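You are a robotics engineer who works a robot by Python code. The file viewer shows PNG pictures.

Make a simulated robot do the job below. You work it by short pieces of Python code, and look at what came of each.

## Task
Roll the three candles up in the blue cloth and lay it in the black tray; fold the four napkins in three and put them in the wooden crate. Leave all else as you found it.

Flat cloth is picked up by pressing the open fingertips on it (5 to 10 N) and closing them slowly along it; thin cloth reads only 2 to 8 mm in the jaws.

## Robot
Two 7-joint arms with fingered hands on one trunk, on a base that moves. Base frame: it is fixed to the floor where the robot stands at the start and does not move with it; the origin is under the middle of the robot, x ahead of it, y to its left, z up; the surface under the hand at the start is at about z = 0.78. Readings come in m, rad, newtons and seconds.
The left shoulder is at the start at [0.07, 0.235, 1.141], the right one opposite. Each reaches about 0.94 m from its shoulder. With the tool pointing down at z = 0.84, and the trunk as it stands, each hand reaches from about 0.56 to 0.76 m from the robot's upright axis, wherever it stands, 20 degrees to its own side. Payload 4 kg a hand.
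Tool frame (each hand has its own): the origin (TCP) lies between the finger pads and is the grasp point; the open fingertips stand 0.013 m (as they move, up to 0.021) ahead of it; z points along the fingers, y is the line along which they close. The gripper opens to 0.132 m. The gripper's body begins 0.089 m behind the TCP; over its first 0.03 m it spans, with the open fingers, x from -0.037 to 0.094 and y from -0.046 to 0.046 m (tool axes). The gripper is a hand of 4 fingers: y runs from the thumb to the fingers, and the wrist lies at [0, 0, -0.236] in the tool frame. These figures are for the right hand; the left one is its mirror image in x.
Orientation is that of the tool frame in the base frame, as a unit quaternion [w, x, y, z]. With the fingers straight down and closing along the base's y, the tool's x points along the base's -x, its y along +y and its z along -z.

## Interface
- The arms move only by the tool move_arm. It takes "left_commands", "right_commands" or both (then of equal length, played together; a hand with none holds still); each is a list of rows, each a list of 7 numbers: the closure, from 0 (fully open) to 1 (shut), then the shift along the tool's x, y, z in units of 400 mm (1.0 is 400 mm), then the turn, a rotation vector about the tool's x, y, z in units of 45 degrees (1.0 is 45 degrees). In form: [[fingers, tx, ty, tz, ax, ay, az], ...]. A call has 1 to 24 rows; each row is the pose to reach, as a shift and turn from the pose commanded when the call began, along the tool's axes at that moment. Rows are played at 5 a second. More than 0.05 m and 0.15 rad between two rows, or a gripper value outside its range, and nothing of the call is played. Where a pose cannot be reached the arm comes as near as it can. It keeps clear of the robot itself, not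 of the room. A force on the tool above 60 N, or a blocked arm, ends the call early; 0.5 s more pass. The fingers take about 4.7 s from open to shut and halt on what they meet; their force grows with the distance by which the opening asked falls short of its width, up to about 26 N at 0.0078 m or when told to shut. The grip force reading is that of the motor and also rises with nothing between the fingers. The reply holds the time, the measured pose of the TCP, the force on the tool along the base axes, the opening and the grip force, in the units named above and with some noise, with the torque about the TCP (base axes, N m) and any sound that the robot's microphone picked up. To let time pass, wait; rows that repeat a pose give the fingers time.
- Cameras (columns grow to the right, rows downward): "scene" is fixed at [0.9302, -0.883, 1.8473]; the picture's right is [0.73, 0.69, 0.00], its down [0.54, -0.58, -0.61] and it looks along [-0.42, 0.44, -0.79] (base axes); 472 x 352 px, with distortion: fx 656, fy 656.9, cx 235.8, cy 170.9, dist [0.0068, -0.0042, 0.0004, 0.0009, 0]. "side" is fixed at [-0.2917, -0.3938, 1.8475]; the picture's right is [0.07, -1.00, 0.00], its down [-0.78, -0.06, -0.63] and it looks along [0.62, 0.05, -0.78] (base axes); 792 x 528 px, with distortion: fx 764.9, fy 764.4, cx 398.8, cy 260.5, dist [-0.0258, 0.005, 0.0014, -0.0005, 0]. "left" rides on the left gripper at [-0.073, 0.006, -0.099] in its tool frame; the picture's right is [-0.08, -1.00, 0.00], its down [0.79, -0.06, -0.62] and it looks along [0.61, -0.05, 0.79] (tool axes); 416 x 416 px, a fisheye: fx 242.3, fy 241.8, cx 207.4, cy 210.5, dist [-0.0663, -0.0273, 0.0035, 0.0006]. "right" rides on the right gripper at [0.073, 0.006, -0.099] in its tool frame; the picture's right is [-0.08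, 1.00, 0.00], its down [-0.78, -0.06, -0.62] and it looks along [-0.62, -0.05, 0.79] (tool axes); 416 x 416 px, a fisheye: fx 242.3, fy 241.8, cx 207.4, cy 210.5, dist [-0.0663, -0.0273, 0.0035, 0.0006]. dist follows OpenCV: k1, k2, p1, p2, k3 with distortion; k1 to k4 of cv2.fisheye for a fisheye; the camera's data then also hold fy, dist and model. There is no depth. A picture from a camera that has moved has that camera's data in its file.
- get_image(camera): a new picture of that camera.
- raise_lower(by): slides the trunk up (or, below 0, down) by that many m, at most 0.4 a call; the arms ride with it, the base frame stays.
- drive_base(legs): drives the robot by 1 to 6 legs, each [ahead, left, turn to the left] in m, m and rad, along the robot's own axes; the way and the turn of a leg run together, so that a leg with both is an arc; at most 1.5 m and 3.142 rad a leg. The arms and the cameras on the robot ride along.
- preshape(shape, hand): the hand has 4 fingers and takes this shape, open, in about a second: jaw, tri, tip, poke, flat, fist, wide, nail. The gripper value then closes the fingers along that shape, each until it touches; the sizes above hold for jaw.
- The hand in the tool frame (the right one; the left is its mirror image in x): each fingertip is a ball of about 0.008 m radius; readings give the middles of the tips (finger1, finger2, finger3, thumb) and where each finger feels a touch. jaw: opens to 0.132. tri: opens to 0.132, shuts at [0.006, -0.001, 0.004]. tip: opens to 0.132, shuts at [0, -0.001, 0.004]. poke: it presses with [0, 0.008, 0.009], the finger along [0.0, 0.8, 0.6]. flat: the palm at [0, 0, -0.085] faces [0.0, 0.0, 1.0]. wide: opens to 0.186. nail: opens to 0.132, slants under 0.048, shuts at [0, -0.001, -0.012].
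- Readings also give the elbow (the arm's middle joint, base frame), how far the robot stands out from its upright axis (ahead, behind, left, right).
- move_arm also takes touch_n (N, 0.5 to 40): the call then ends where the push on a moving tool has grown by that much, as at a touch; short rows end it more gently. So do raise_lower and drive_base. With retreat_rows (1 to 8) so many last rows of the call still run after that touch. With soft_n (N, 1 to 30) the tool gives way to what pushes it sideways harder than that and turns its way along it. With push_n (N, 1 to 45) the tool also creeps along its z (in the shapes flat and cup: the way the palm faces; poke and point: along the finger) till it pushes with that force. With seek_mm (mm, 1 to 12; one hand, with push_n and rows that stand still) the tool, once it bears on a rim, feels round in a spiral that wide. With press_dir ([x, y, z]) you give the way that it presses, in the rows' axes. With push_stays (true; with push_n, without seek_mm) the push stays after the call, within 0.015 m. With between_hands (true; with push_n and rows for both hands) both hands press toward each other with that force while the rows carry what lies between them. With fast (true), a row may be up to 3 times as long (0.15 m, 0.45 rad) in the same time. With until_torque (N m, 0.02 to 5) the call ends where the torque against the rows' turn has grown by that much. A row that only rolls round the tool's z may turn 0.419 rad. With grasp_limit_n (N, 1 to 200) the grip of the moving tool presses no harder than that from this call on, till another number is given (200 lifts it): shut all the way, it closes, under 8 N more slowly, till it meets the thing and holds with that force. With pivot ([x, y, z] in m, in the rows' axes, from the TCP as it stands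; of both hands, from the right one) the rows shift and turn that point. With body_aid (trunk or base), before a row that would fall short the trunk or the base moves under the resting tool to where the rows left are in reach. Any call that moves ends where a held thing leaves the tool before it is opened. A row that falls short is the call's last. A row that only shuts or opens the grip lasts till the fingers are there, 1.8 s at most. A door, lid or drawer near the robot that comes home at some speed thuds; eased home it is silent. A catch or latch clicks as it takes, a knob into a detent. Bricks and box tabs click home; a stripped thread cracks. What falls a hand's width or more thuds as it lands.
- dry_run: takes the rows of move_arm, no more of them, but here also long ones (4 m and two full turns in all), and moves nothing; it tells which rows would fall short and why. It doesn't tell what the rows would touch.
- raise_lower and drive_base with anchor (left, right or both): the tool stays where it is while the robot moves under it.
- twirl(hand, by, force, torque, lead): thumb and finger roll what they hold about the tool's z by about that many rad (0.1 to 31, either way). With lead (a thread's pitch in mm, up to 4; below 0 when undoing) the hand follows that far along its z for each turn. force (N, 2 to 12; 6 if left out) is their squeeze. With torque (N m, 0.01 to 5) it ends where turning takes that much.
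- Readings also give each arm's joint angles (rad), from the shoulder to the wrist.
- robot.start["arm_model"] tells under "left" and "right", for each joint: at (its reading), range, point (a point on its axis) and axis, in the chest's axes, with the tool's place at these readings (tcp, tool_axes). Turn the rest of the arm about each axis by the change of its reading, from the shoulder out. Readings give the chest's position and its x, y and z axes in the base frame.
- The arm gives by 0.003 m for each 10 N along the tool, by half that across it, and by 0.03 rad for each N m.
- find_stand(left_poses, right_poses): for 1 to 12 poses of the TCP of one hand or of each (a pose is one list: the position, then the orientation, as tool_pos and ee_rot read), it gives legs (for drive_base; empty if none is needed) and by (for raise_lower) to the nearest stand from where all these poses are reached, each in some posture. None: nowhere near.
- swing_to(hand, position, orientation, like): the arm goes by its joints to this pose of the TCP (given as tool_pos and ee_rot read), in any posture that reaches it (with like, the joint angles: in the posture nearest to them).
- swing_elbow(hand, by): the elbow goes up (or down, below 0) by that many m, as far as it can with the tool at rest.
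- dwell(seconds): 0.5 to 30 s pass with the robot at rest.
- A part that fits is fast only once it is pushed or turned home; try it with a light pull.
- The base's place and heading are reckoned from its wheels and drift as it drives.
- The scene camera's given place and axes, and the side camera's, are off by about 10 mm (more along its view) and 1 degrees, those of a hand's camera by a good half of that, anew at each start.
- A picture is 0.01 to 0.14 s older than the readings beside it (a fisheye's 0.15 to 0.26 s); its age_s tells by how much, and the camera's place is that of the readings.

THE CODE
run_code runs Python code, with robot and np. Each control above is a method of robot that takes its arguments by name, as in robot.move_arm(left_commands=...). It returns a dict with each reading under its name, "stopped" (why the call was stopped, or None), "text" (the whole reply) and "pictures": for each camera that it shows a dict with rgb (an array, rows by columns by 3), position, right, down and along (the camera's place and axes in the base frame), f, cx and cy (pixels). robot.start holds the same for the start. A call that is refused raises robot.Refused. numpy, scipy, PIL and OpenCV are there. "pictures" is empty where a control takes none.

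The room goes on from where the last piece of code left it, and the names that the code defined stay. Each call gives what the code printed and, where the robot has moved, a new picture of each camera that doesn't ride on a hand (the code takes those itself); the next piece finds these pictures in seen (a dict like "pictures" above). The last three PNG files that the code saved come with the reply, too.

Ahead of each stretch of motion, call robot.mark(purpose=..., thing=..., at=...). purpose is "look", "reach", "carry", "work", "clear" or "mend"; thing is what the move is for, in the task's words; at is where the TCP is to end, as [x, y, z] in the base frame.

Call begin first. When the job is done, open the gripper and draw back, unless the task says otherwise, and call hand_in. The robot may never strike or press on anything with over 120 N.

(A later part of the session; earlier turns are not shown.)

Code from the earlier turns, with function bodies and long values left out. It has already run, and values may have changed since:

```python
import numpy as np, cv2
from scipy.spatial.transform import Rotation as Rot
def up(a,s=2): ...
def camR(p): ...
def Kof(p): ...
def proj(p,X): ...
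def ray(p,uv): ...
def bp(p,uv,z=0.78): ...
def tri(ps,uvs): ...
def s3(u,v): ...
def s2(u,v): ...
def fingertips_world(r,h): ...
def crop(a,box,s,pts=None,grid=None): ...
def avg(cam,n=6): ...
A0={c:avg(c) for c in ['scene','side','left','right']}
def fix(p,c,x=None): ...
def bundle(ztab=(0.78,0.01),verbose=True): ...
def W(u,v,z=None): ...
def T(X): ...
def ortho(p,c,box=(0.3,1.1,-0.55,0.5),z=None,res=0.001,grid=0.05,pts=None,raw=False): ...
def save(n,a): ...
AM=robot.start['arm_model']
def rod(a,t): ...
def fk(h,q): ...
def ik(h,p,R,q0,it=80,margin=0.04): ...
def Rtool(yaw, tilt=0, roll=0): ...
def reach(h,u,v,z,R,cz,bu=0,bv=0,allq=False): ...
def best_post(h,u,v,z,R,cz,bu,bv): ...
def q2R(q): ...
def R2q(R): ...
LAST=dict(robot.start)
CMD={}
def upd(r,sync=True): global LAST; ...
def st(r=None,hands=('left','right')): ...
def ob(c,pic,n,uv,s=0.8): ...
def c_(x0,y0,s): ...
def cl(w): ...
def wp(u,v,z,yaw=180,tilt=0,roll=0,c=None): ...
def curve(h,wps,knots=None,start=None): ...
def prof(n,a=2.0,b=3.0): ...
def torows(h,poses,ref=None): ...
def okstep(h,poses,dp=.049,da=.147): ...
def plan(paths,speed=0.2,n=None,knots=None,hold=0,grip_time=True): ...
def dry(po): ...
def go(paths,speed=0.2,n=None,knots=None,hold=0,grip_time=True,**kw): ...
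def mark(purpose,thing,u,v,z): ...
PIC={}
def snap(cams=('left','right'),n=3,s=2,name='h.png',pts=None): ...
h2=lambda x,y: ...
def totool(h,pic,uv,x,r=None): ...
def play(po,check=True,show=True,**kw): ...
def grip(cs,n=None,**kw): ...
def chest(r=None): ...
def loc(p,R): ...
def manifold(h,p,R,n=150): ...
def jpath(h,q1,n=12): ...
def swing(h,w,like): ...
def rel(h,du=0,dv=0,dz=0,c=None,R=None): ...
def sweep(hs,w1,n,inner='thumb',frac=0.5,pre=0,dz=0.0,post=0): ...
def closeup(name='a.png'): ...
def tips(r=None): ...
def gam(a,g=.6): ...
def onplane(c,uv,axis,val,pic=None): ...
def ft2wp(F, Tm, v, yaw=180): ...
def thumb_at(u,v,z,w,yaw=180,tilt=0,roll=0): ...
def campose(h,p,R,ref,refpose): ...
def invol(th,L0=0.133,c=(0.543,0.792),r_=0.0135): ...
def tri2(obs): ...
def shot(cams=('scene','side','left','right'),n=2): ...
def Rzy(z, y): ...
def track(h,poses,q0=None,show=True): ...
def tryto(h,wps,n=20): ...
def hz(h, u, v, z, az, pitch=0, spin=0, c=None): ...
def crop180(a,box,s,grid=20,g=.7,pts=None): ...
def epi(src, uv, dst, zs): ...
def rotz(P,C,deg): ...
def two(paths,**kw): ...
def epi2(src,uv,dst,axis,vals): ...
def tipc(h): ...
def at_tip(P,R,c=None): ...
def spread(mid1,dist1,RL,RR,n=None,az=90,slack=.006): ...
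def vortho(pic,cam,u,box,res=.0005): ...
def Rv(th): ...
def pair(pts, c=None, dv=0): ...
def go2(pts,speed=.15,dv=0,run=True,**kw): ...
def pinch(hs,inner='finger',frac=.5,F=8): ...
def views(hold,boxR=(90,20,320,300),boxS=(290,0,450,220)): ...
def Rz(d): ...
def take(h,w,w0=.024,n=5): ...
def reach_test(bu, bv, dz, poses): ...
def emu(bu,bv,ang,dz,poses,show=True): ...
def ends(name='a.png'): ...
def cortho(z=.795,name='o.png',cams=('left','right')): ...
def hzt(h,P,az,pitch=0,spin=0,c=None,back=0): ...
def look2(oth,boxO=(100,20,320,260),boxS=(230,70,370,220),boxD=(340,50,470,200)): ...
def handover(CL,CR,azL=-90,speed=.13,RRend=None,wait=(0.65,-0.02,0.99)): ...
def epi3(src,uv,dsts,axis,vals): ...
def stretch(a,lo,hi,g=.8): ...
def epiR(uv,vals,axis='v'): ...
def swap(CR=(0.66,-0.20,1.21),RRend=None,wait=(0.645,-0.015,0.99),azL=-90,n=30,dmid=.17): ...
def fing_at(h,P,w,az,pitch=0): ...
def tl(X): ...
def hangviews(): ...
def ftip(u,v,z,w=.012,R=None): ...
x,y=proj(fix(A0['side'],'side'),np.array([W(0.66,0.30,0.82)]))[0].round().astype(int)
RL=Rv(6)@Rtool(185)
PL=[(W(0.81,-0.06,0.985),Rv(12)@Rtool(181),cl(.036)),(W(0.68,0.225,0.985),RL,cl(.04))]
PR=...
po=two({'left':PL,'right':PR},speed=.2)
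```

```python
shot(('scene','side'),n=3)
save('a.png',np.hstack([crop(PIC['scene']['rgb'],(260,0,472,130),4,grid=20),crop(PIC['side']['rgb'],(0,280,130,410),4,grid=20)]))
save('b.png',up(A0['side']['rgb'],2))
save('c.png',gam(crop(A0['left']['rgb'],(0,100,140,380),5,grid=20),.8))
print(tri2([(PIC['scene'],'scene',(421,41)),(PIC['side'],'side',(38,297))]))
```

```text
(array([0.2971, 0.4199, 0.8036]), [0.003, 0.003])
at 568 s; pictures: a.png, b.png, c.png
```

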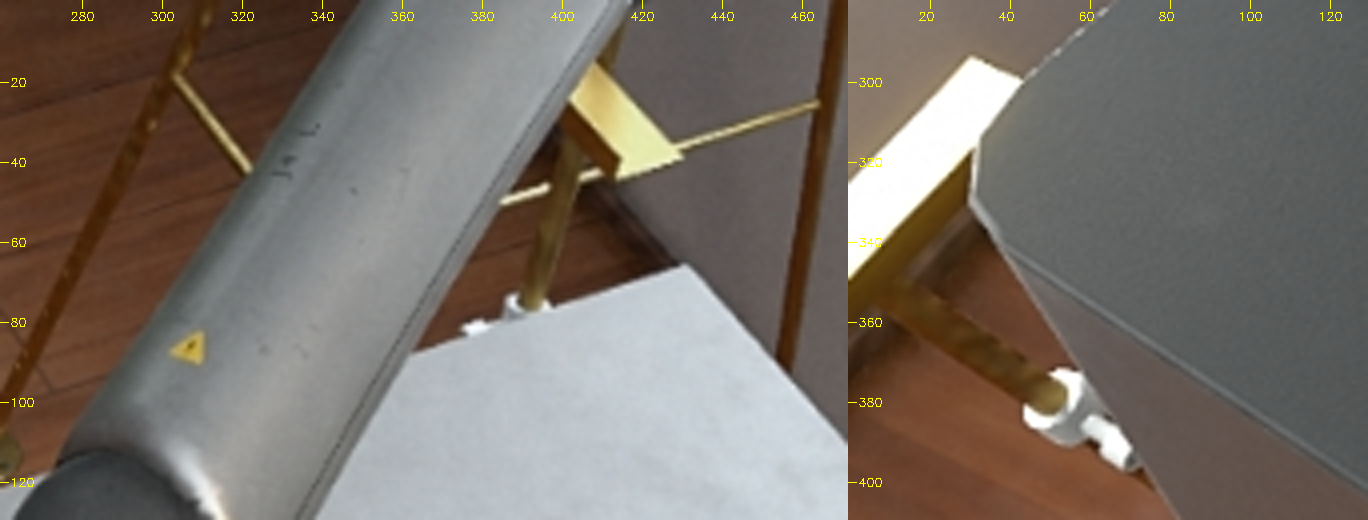

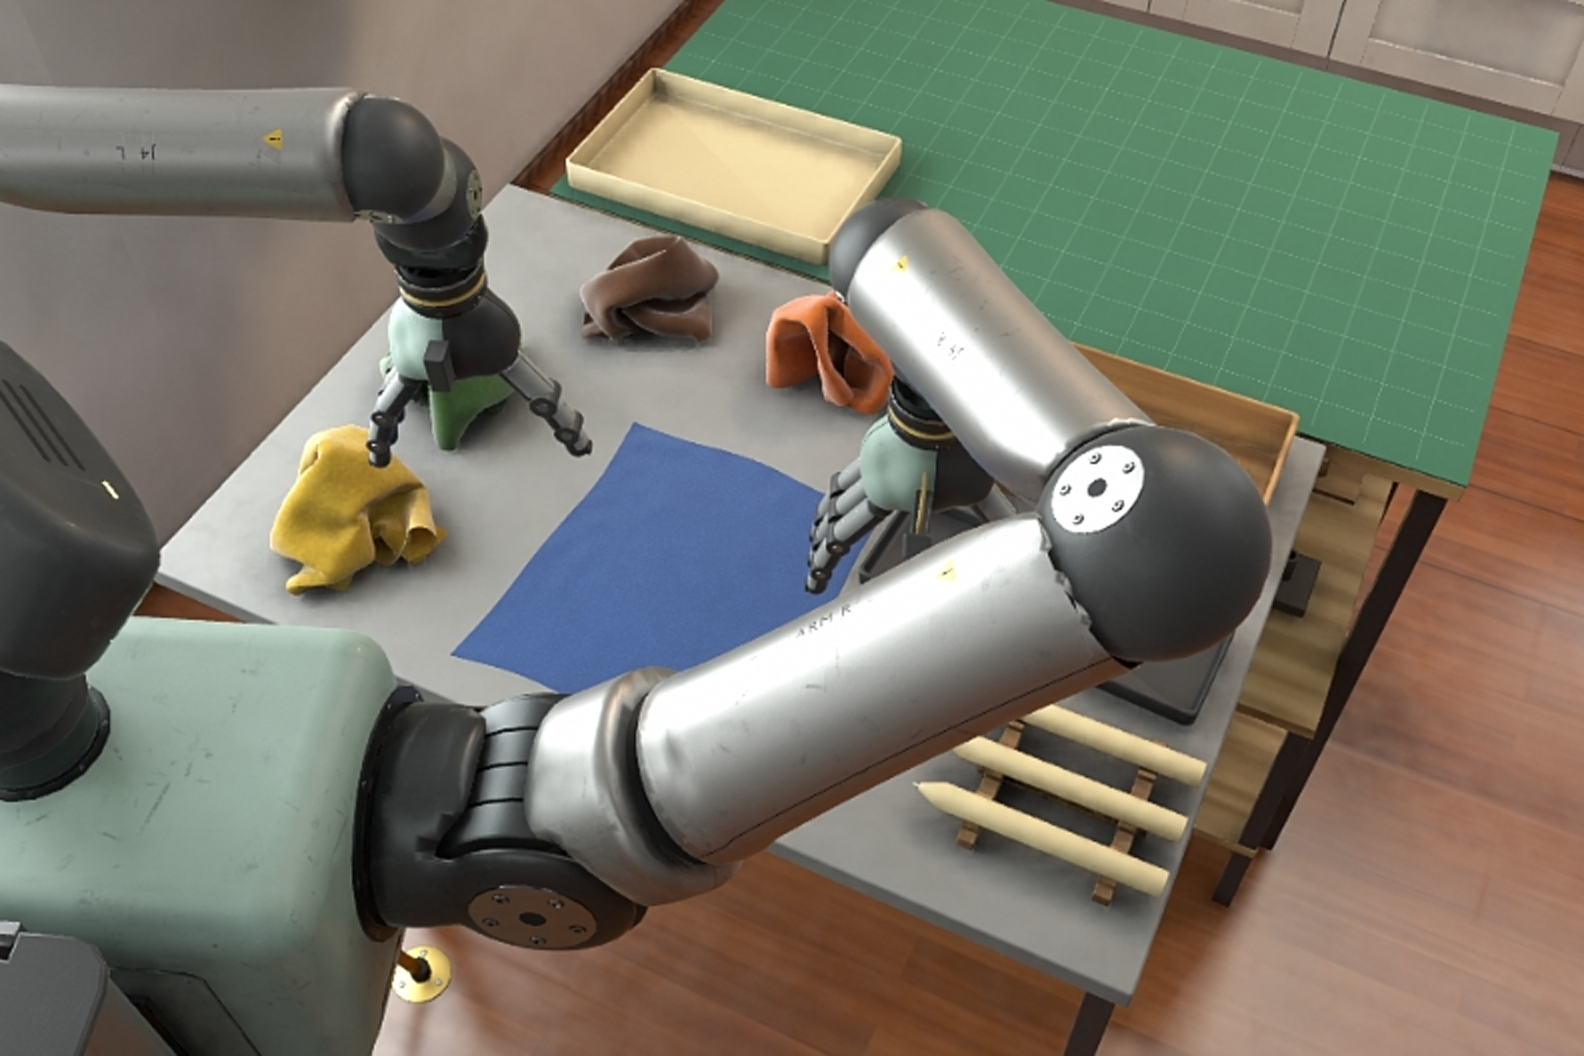

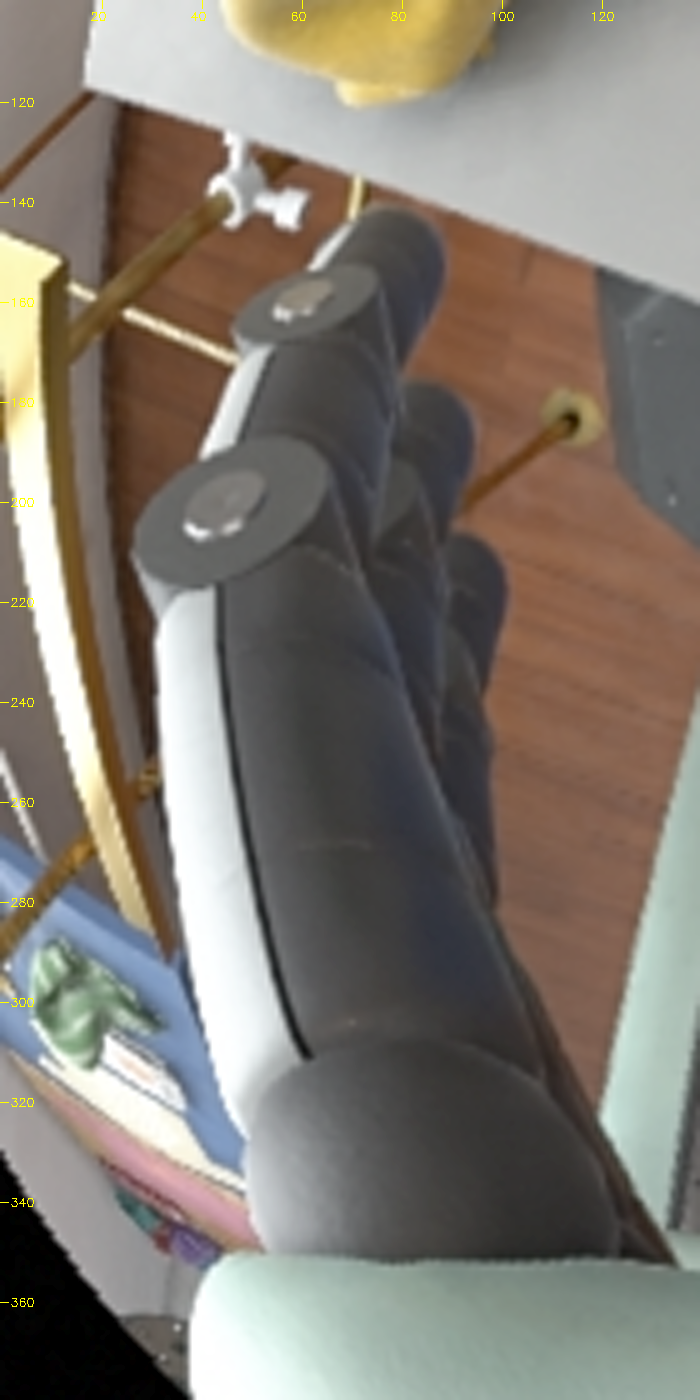

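```python
mark('reach','green napkin',0.68,0.225,0.985)
r=play(po)
shot(n=1); shot(n=4); G1=dict(PIC)
save('a.png',up(gam(PIC['left']['rgb'],.75),3))
```

```text
off by left [-0.0013  0.0004  0.0038]
rows 16
t 572.7 stopped None {}
  left T [0.6787, 0.2254, 0.9888] y [-0.99, -0.09, -0.1] z [0.1, 0.01, -0.99] F [-0.2, 0.3, 0.1] w 0.0387 gf 0.2 elb [0.41, 0.37, 1.35] q [2.02, 1.37, -2.15, 1.95, -1.32, -0.04, -0.82]
  right T [0.5839, -0.261, 0.9997] y [-0.91, 0.42, 0.0] z [0.42, 0.9, -0.1] F [-0.5, 0.2, 1.7] w 0.0335 gf 0.1 elb [0.3, -0.73, 1.19] q [0.69, 1.15, -1.59, 2.13, 0.21, 0.31, -0.79]
at 573 s; pictures: scene, side, a.png
```

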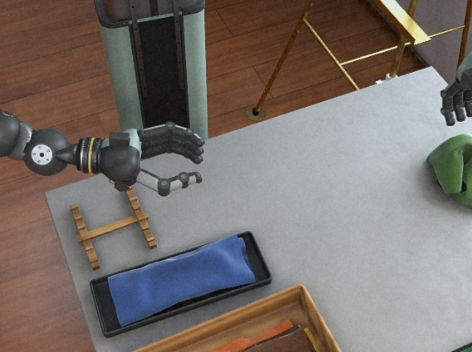

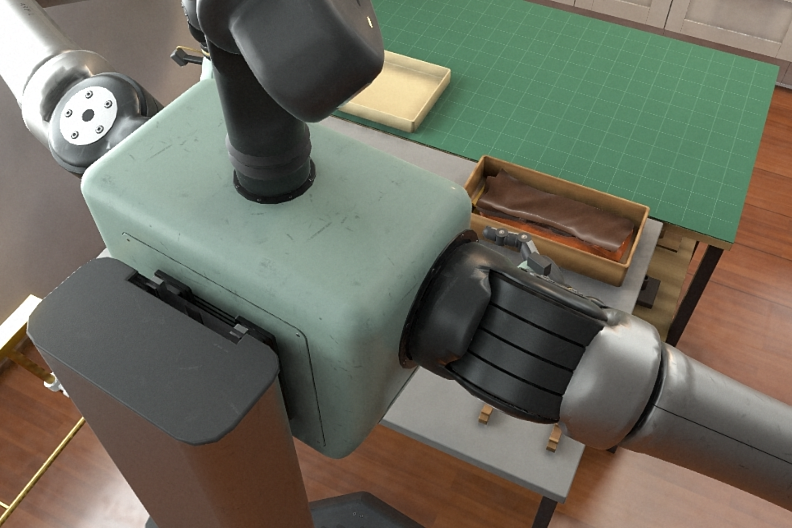

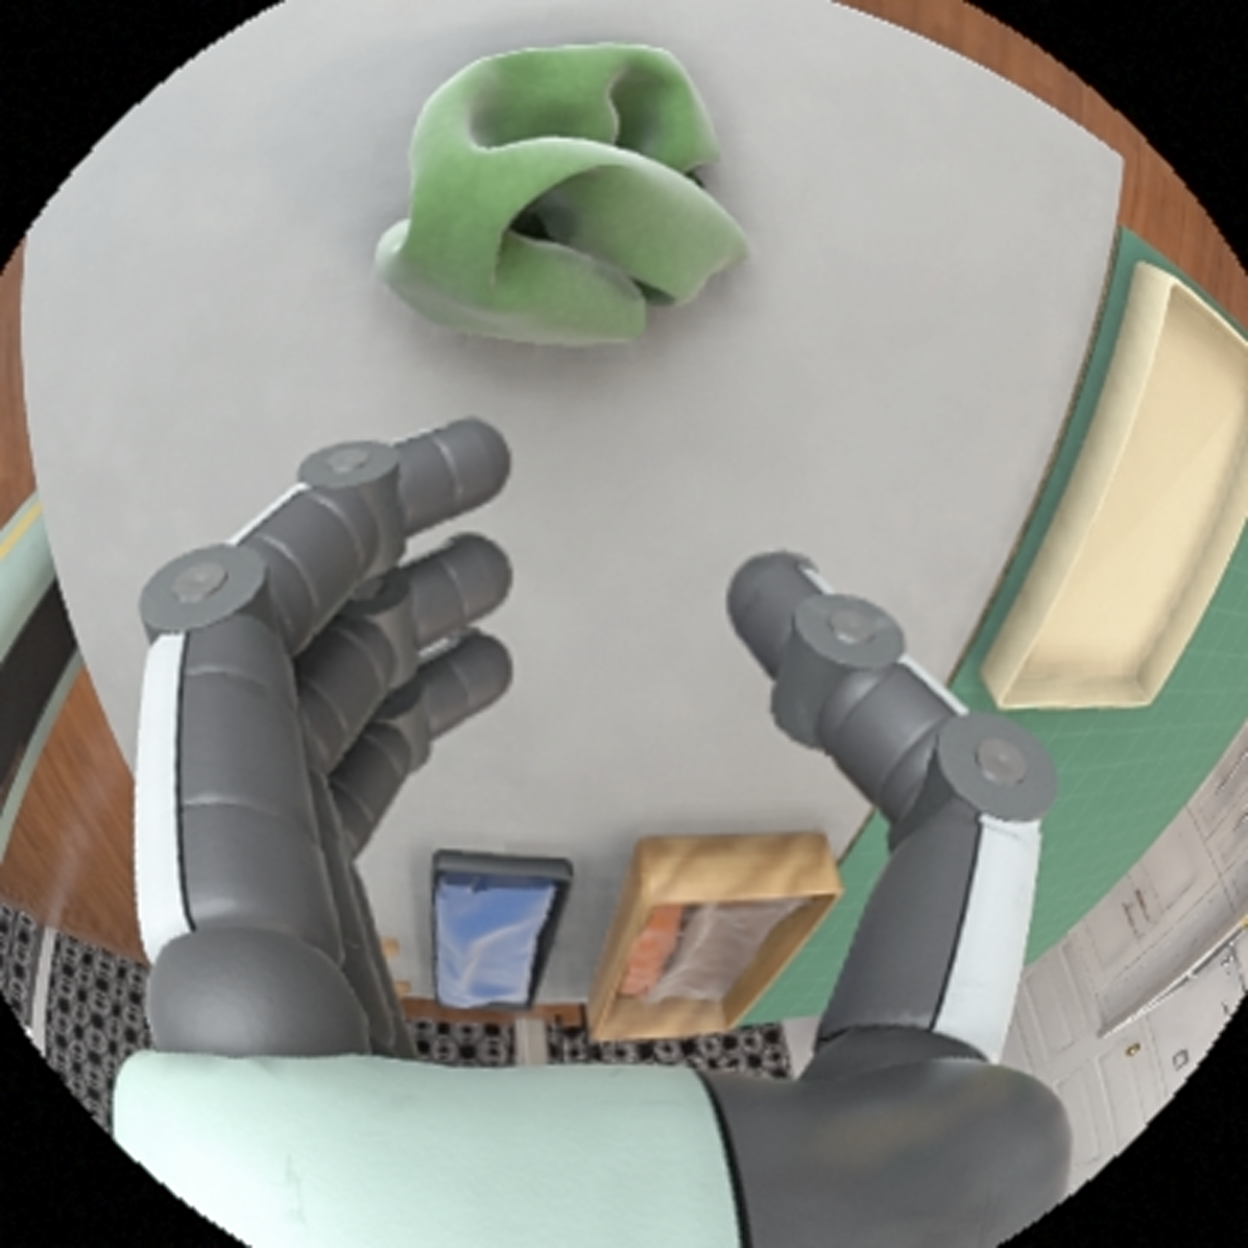

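```python
shot(('left','scene'),n=10); G1=dict(PIC)
save('a.png',gam(crop(PIC['left']['rgb'],(110,0,270,130),10,grid=10),.9))
save('b.png',np.hstack([gam(ortho(PIC['left'],'left',(0.56,0.78,0.18,0.40),z=.81,res=.0003,grid=.02),.9),gam(ortho(PIC['scene'],'scene',(0.56,0.78,0.18,0.40),z=.81,res=.0003,grid=.02),.8)]))
print(tri2([(PIC['left'],'left',(214,112)),(PIC['scene'],'scene',(445,192.5))]))
print(tri2([(PIC['left'],'left',(215,99)),(PIC['scene'],'scene',(460,191))]))
print(tri2([(PIC['left'],'left',(168,77)),(PIC['scene'],'scene',(462,148))]))
print(tri2([(PIC['left'],'left',(126,86)),(A0['side'],'side',(224,224))]))
```

```text
(array([0.698 , 0.2224, 0.8077]), [0.0098, 0.0098])
(array([0.7017, 0.2447, 0.8112]), [0.0021, 0.0021])
(array([0.6445, 0.2716, 0.8646]), [0.003, 0.003])
(array([0.5922, 0.2481, 0.7842]), [0.0017, 0.0017])
at 573 s; pictures: a.png, b.png
```

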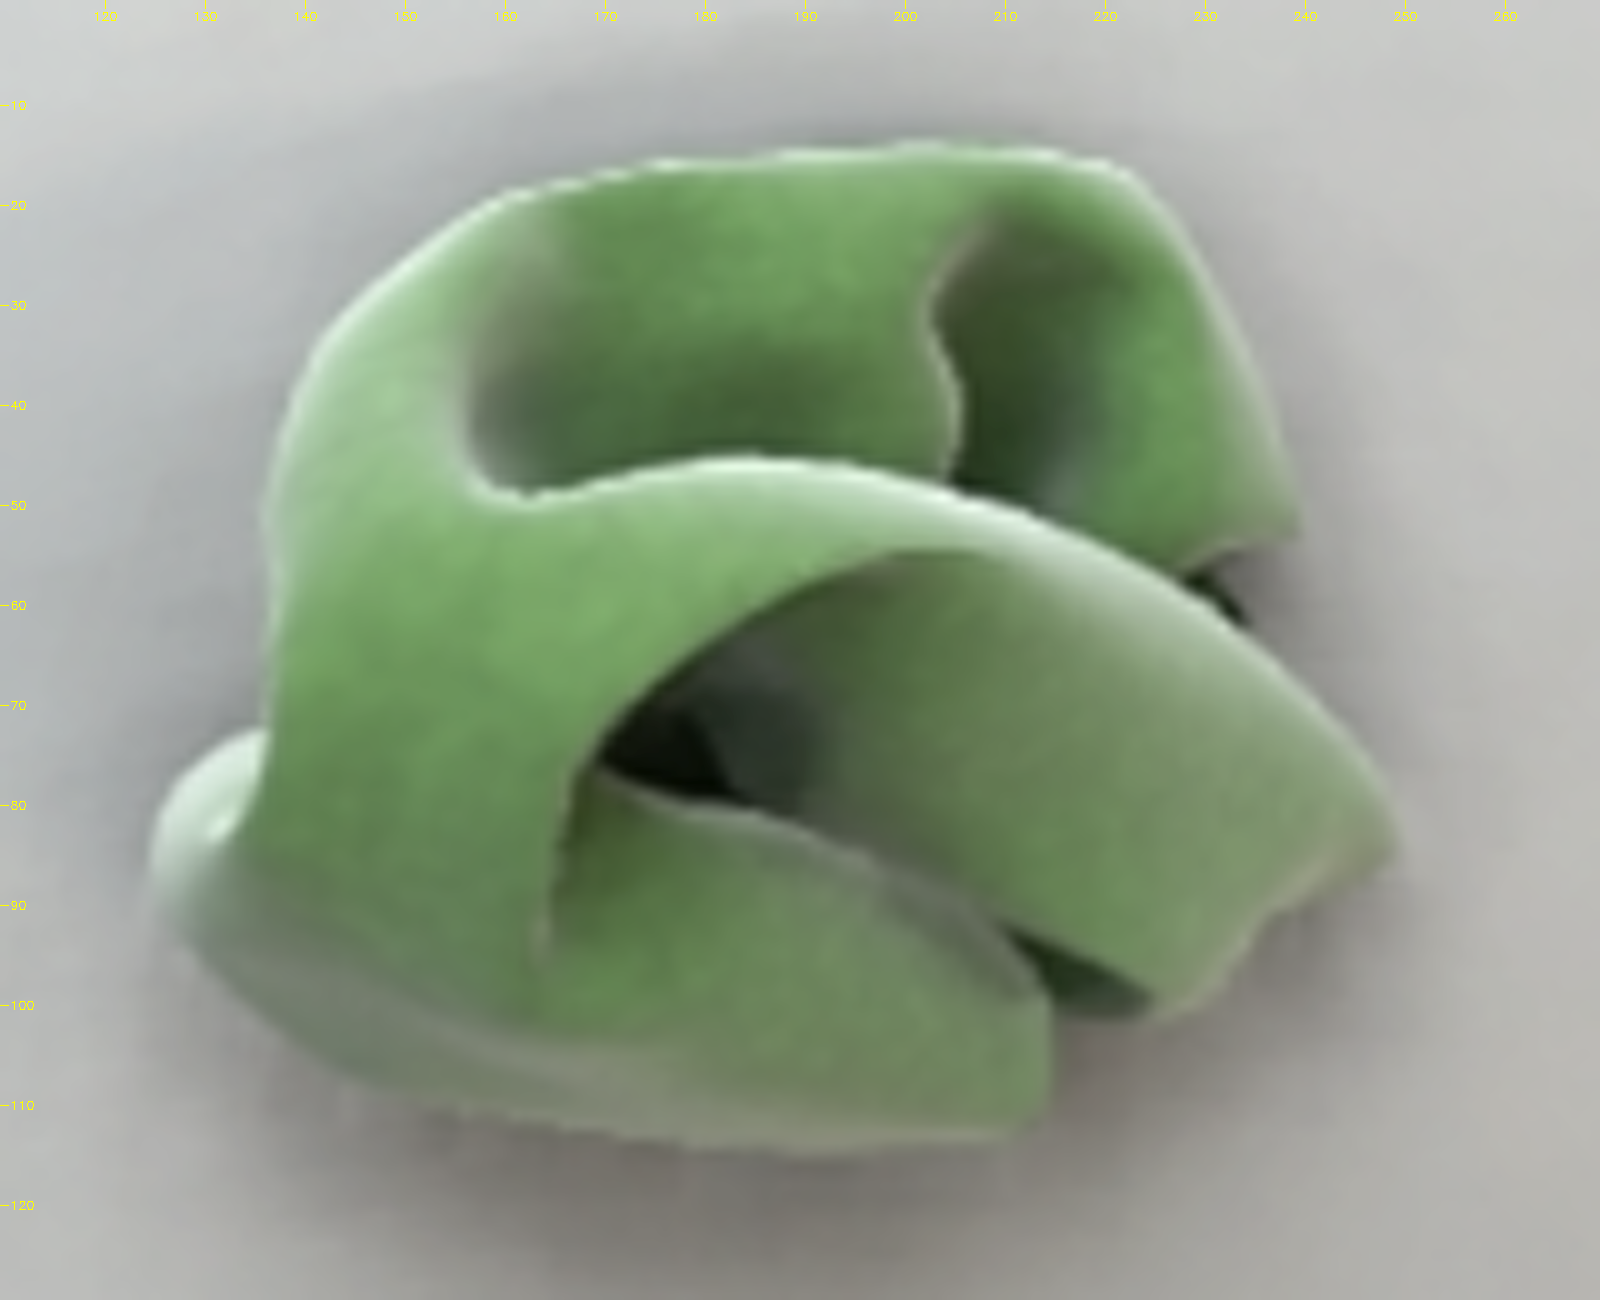

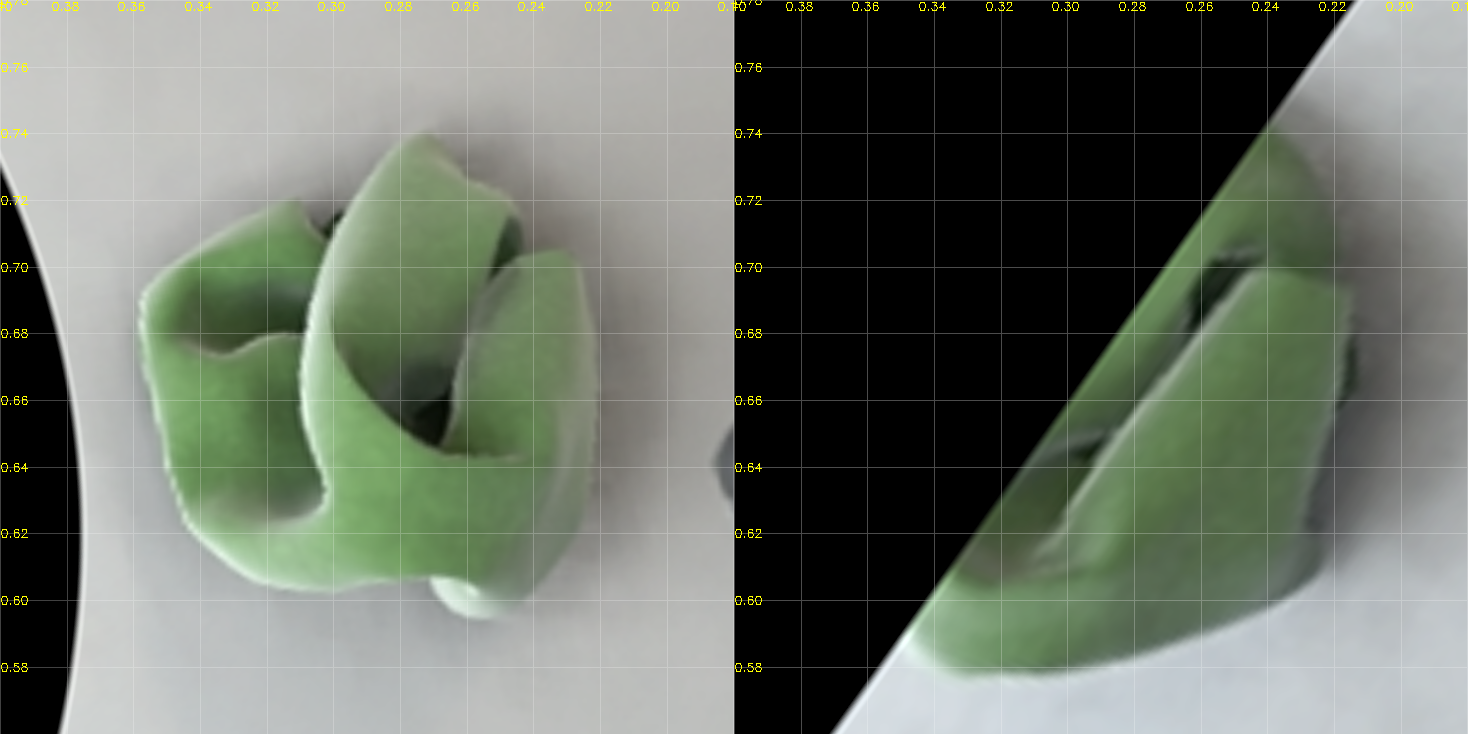

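```python
print(np.round(AM['left']['range'],2).tolist())
RG=Rtool(163,0,0); RG=Rot.from_rotvec(RG[:,0]*np.radians(-6)).as_matrix()@RG
print(T(RG.T).round(2), T((Rv(6)@Rtool(180)).T).round(2))
po=two({'left':[at_tip((0.722,0.254,0.90),RG,cl(.04)),at_tip((0.724,0.259,0.85),RG,cl(.04))]},speed=.12)
track('left',po['left']+[at_tip((0.724,0.259,0.79),RG)])
```

```text
[[-1.15, 2.97], [-0.4, 2.57], [-2.57, 2.57], [0.03, 2.51], [-1.47, 1.47], [-2.01, 2.01], [-3.0, 3.0]]
[[-0.29 -0.96 -0.  ]
 [-0.95  0.29  0.1 ]
 [-0.1   0.03 -0.99]] [[-0.   -1.   -0.  ]
 [-0.99  0.   -0.1 ]
 [ 0.1  -0.   -0.99]]
rows 11 True
left err 0.0003 margin 0.17 q [ 1.66  0.98 -2.28  1.36 -1.06  0.19 -1.36] elb [0.52 0.3  1.32]
left err 0.0003 margin 0.17 q [ 1.51  0.91 -2.28  1.24 -0.93  0.21 -1.36] elb [0.54 0.28 1.29]
at 573 s; pictures: scene, side
```

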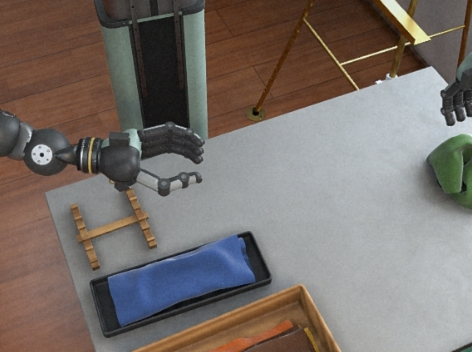

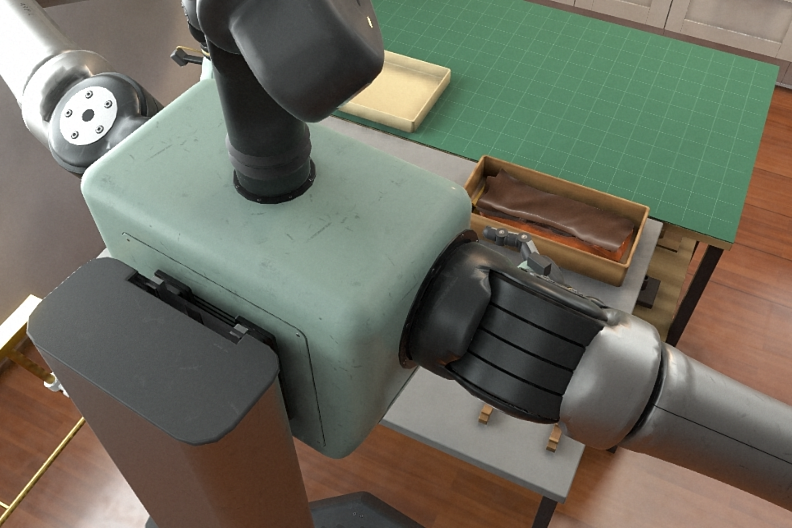

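```python
RG=Rz(-17)@Rv(0)@Rtool(180); RG=Rz(-17)@Rv(6)@Rtool(180)
print(T(RG.T).round(2))
po=two({'left':[at_tip((0.720,0.253,0.91),RG,cl(.04)),at_tip((0.724,0.259,0.86),RG,cl(.04))]},speed=.12)
mark('reach','green napkin',0.724,0.259,0.865)
r=play(po)
shot(n=1); shot(n=4); G2=dict(PIC)
pts=proj(fix(PIC['left'],'left'),np.array([W(0.724,0.259,0.785),W(*(np.array([0.724,0.259,0.785])+T(RG[:,1])*.028)),W(*(np.array([0.724,0.259,0.785])-T(RG[:,1])*.03))]))
save('a.png',gam(crop(PIC['left']['rgb'],(60,0,340,260),5,pts=pts,grid=20),.85))
```

```text
[[-0.29 -0.96 -0.  ]
 [-0.95  0.29 -0.1 ]
 [ 0.1  -0.03 -0.99]]
rows 10 True
left err 0.0003 margin 0.17 q [ 1.72  1.19 -2.28  1.59 -0.91  0.03 -1.37] elb [0.46 0.35 1.33]
off by left [-0.0013  0.0017  0.0038]
rows 10
t 575.1 stopped None {}
  left T [0.7222, 0.2608, 0.8688] y [-0.95, 0.29, -0.11] z [0.1, -0.02, -0.99] F [0.2, 0.2, -0.3] w 0.0387 gf 0.1 elb [0.45, 0.35, 1.32] q [1.64, 1.23, -2.14, 1.6, -0.97, -0.01, -1.4]
at 575 s; pictures: scene, side, a.png
```

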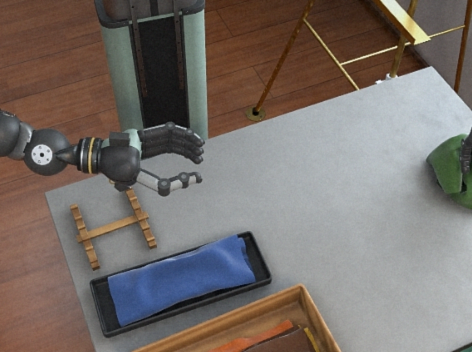

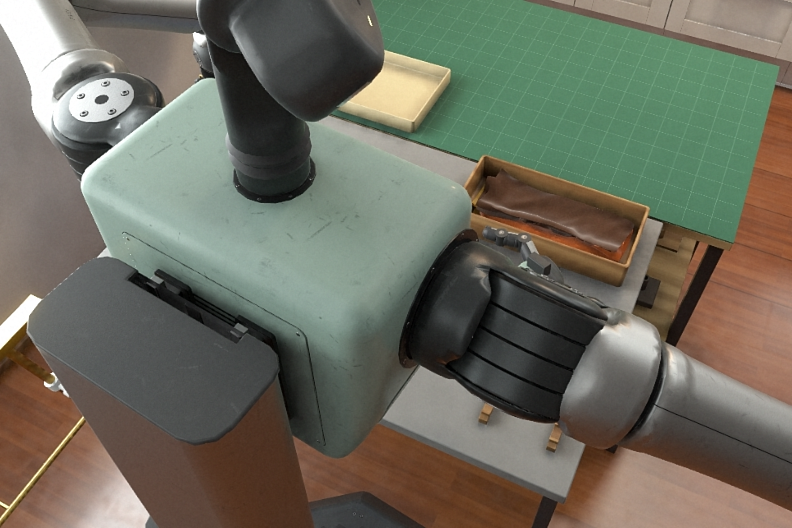

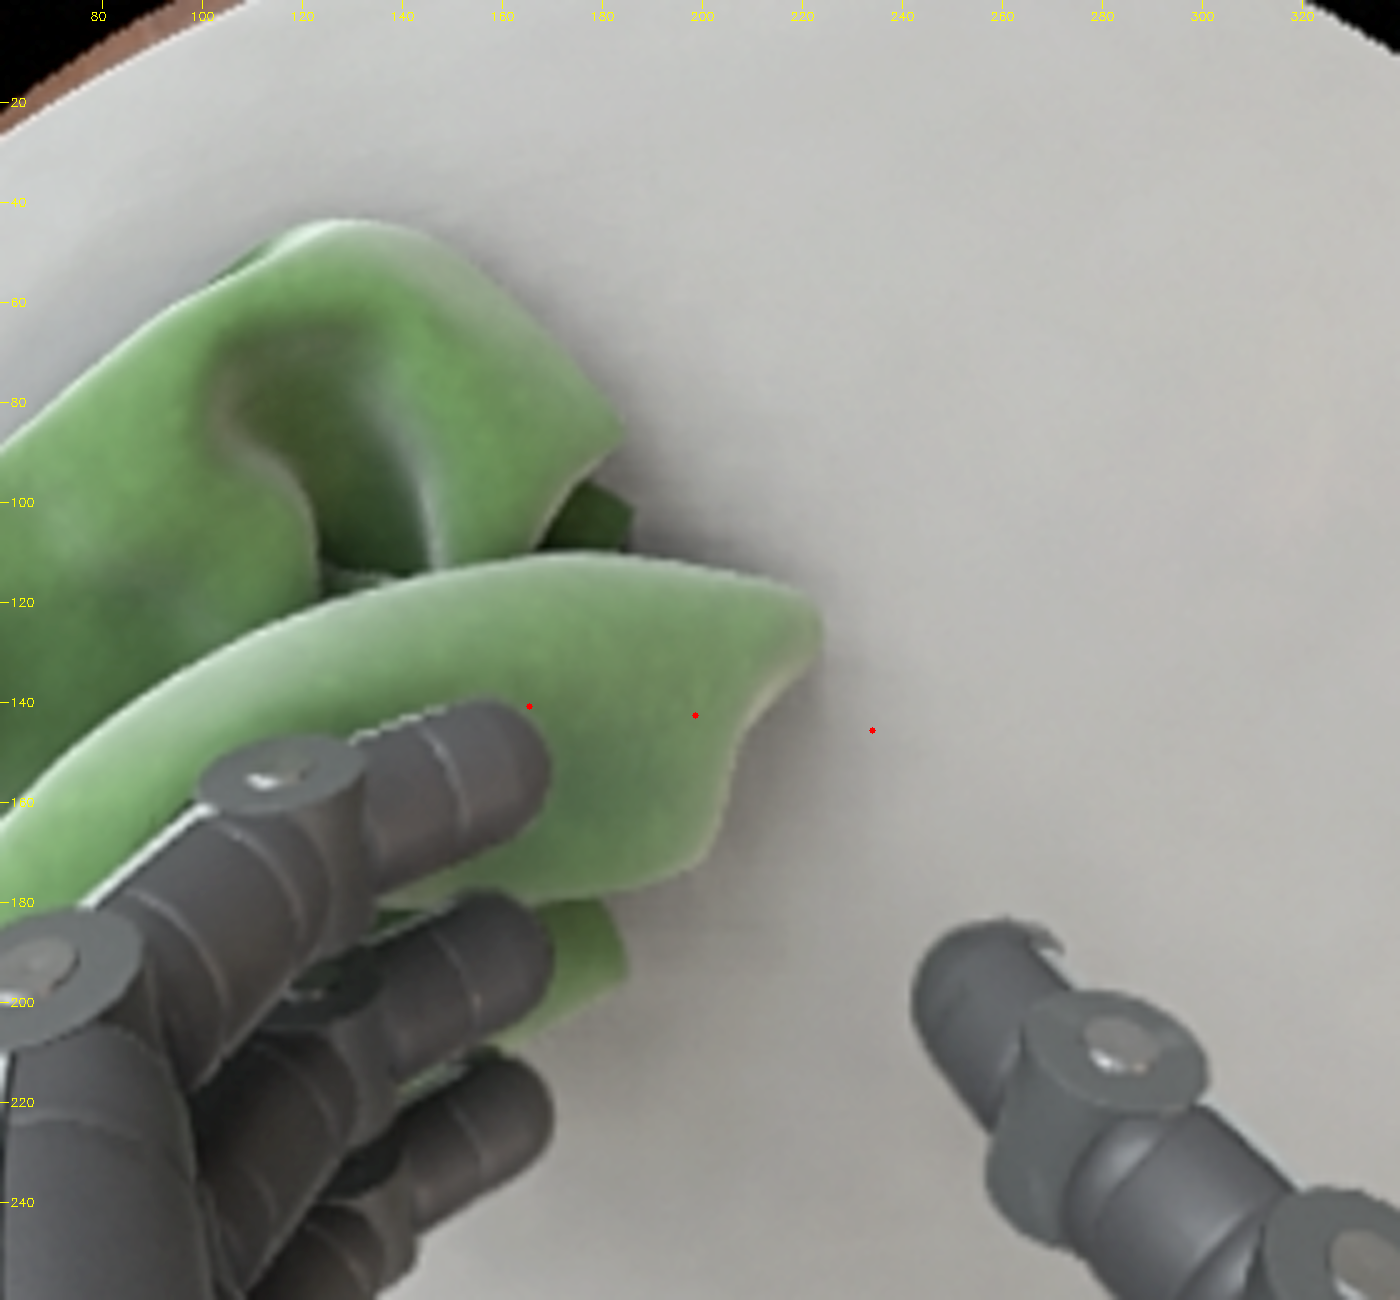

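```python
mark('reach','green napkin',0.724,0.259,0.79)
r=go({'left':[at_tip((0.724,0.259,0.803),RG,cl(.04))]},speed=.1,show=False)
r=play({'left':[at_tip((0.724,0.259,z),RG,cl(.04)) for z in np.arange(0.799,0.776,-.004)]},touch_n=3,check=False)
CMD['left']=(np.array(LAST['left_tool_pos']),CMD['left'][1])
shot(('left',),n=1); shot(('left',),n=2); a=PIC['left']['rgb']
r=play(sweep(('left',),0.0,10,inner='finger',frac=.1,dz=.001,post=2),push_n=6,grasp_limit_n=7,check=False)
CMD['left']=(np.array(LAST['left_tool_pos']),CMD['left'][1])
shot(('left',),n=1); shot(('left',),n=2)
save('a.png',np.hstack([gam(crop(x,(80,40,320,280),4,grid=20),.85) for x in (a,PIC['left']['rgb'])]))
```

```text
off by left [-0.0018  0.0018  0.0036]
  >> ["stopped in row 5 (left hand): the force on the tool changed by as much as was asked; the commanded pose now lies on the row's line, as far along as the tool got"]
rows 6
t 578.1 stopped stopped in row 5 (left hand): the force on the tool changed by as much as was asked; the commanded pose now lies on the row's line, as far along as the tool got {}
  left T [0.722, 0.2613, 0.7998] y [-0.95, 0.29, -0.1] z [0.1, -0.02, -0.99] F [-0.1, -0.2, 2.2] w 0.0394 gf 0.0 elb [0.47, 0.33, 1.29] q [1.44, 1.15, -2.11, 1.47, -0.81, -0.01, -1.42]
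rows 12
t 582.2 stopped None {}
  left T [0.7185, 0.2621, 0.7959] y [-0.95, 0.29, -0.11] z [0.1, -0.02, -0.99] F [-1.4, 0.8, 6.1] w 0.0093 gf 7.3 elb [0.47, 0.33, 1.28] q [1.43, 1.15, -2.11, 1.47, -0.79, -0.02, -1.42]
at 582 s; pictures: scene, side, a.png
```

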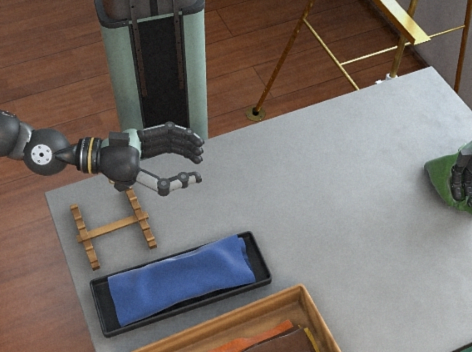

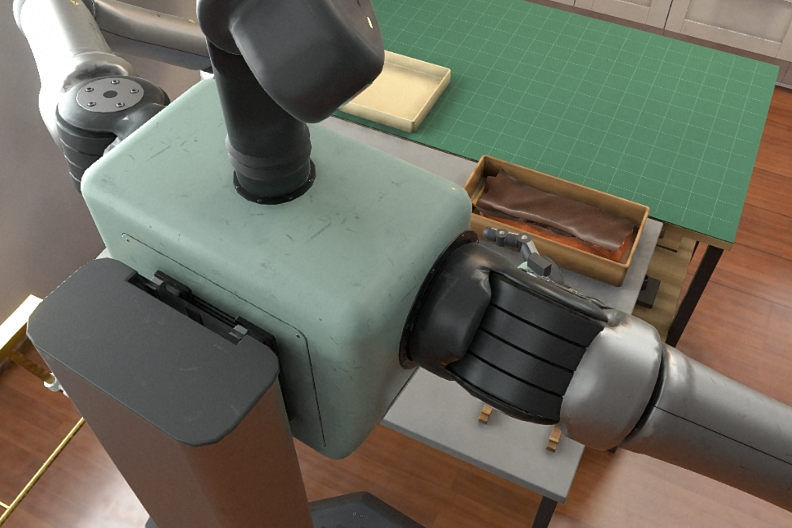

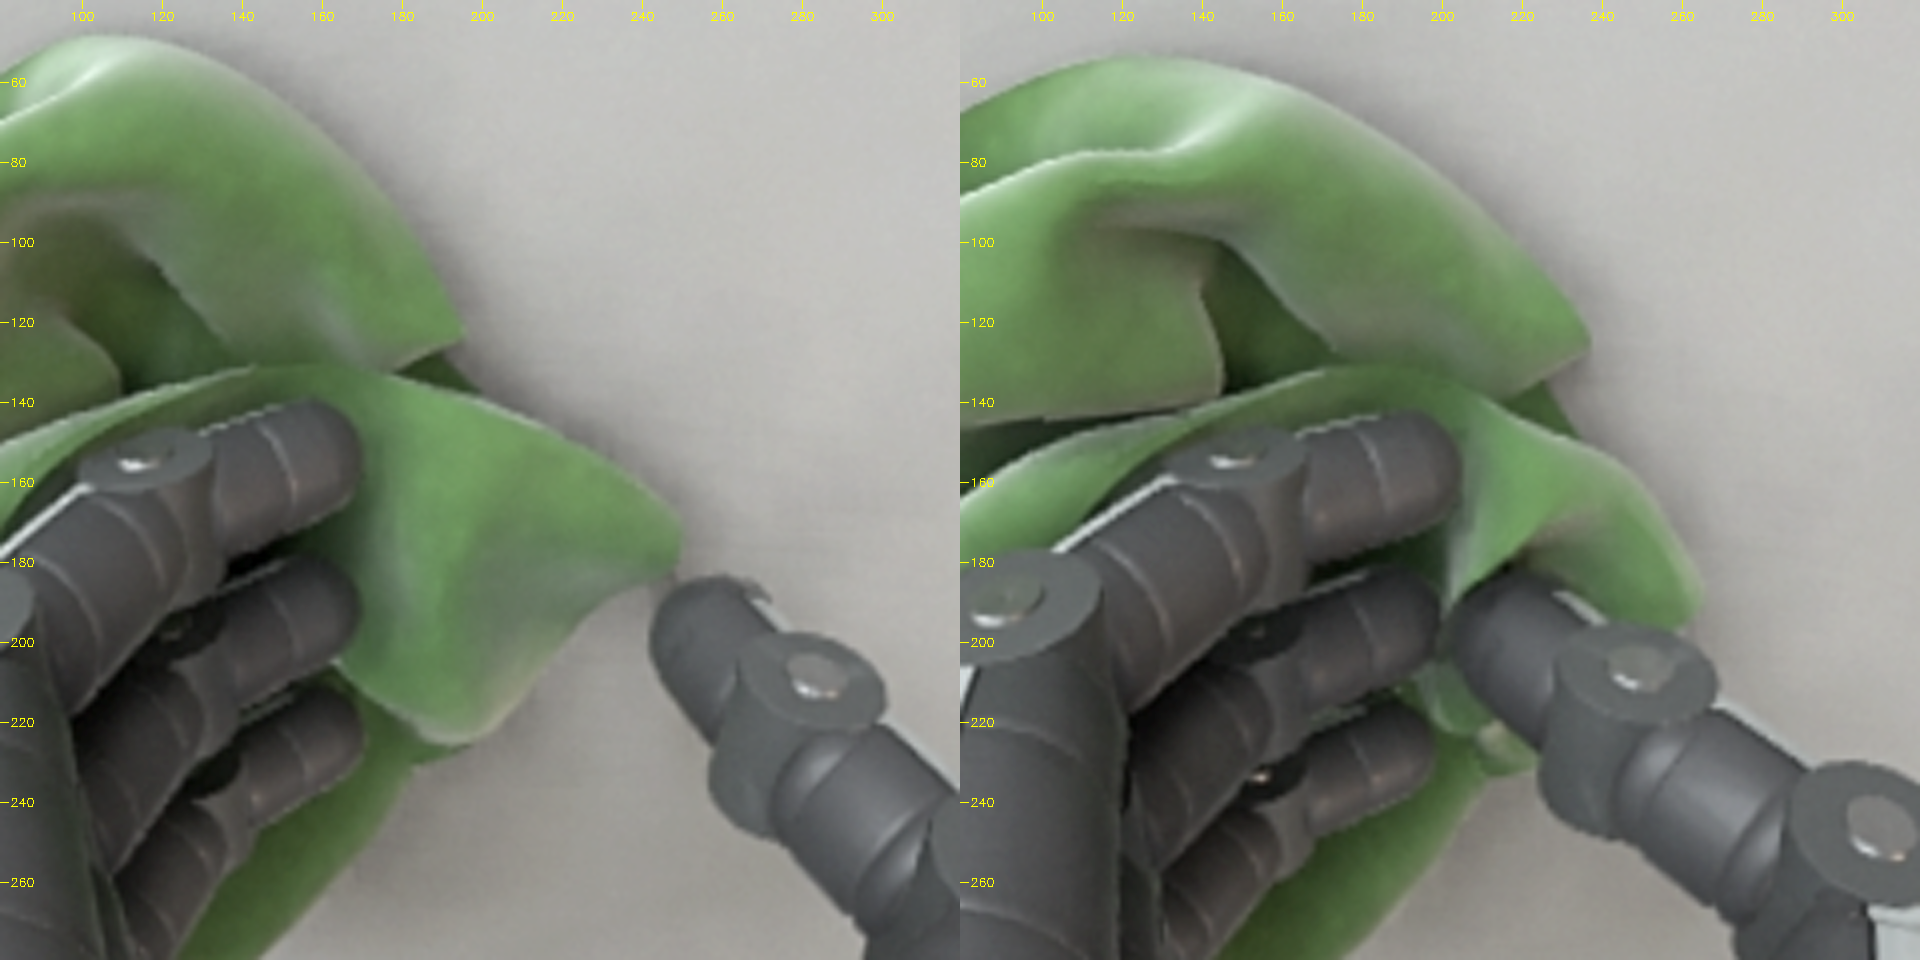

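```python
HOLD='left'
R1=Rv(15)@Rtool(180)
po=two({'left':[at_tip((0.715,0.258,0.86),RG),at_tip((0.70,0.19,1.04),Rz(-10)@Rv(9)@Rtool(180)),at_tip((0.675,0.04,1.15),Rz(-3)@Rv(13)@Rtool(180)),at_tip((0.66,-0.06,1.18),R1)]},speed=.15)
mark('carry','green napkin',0.66,-0.06,1.185)
r=play(po,grasp_limit_n=7)
look2('right')
save('c.png',up(gam(PIC['right']['rgb'],.75)[::-1,::-1],3))
```

```text
rows 21 True
left err 0.0002 margin 0.04 q [ 2.32  0.67 -1.88  2.24 -1.37  0.3   0.07] elb [0.52 0.22 1.51]
rows 21
t 587.9 stopped None {}
  left T [0.6587, -0.0595, 1.1817] y [-0.97, -0.0, -0.26] z [0.26, -0.0, -0.97] F [-0.1, 0.4, -0.5] w 0.0034 gf 6.6 elb [0.5, 0.21, 1.54] q [2.43, 0.66, -2.01, 2.26, -1.26, 0.32, 0.08]
at 590 s; pictures: scene, side, a.png, b.png, c.png
```

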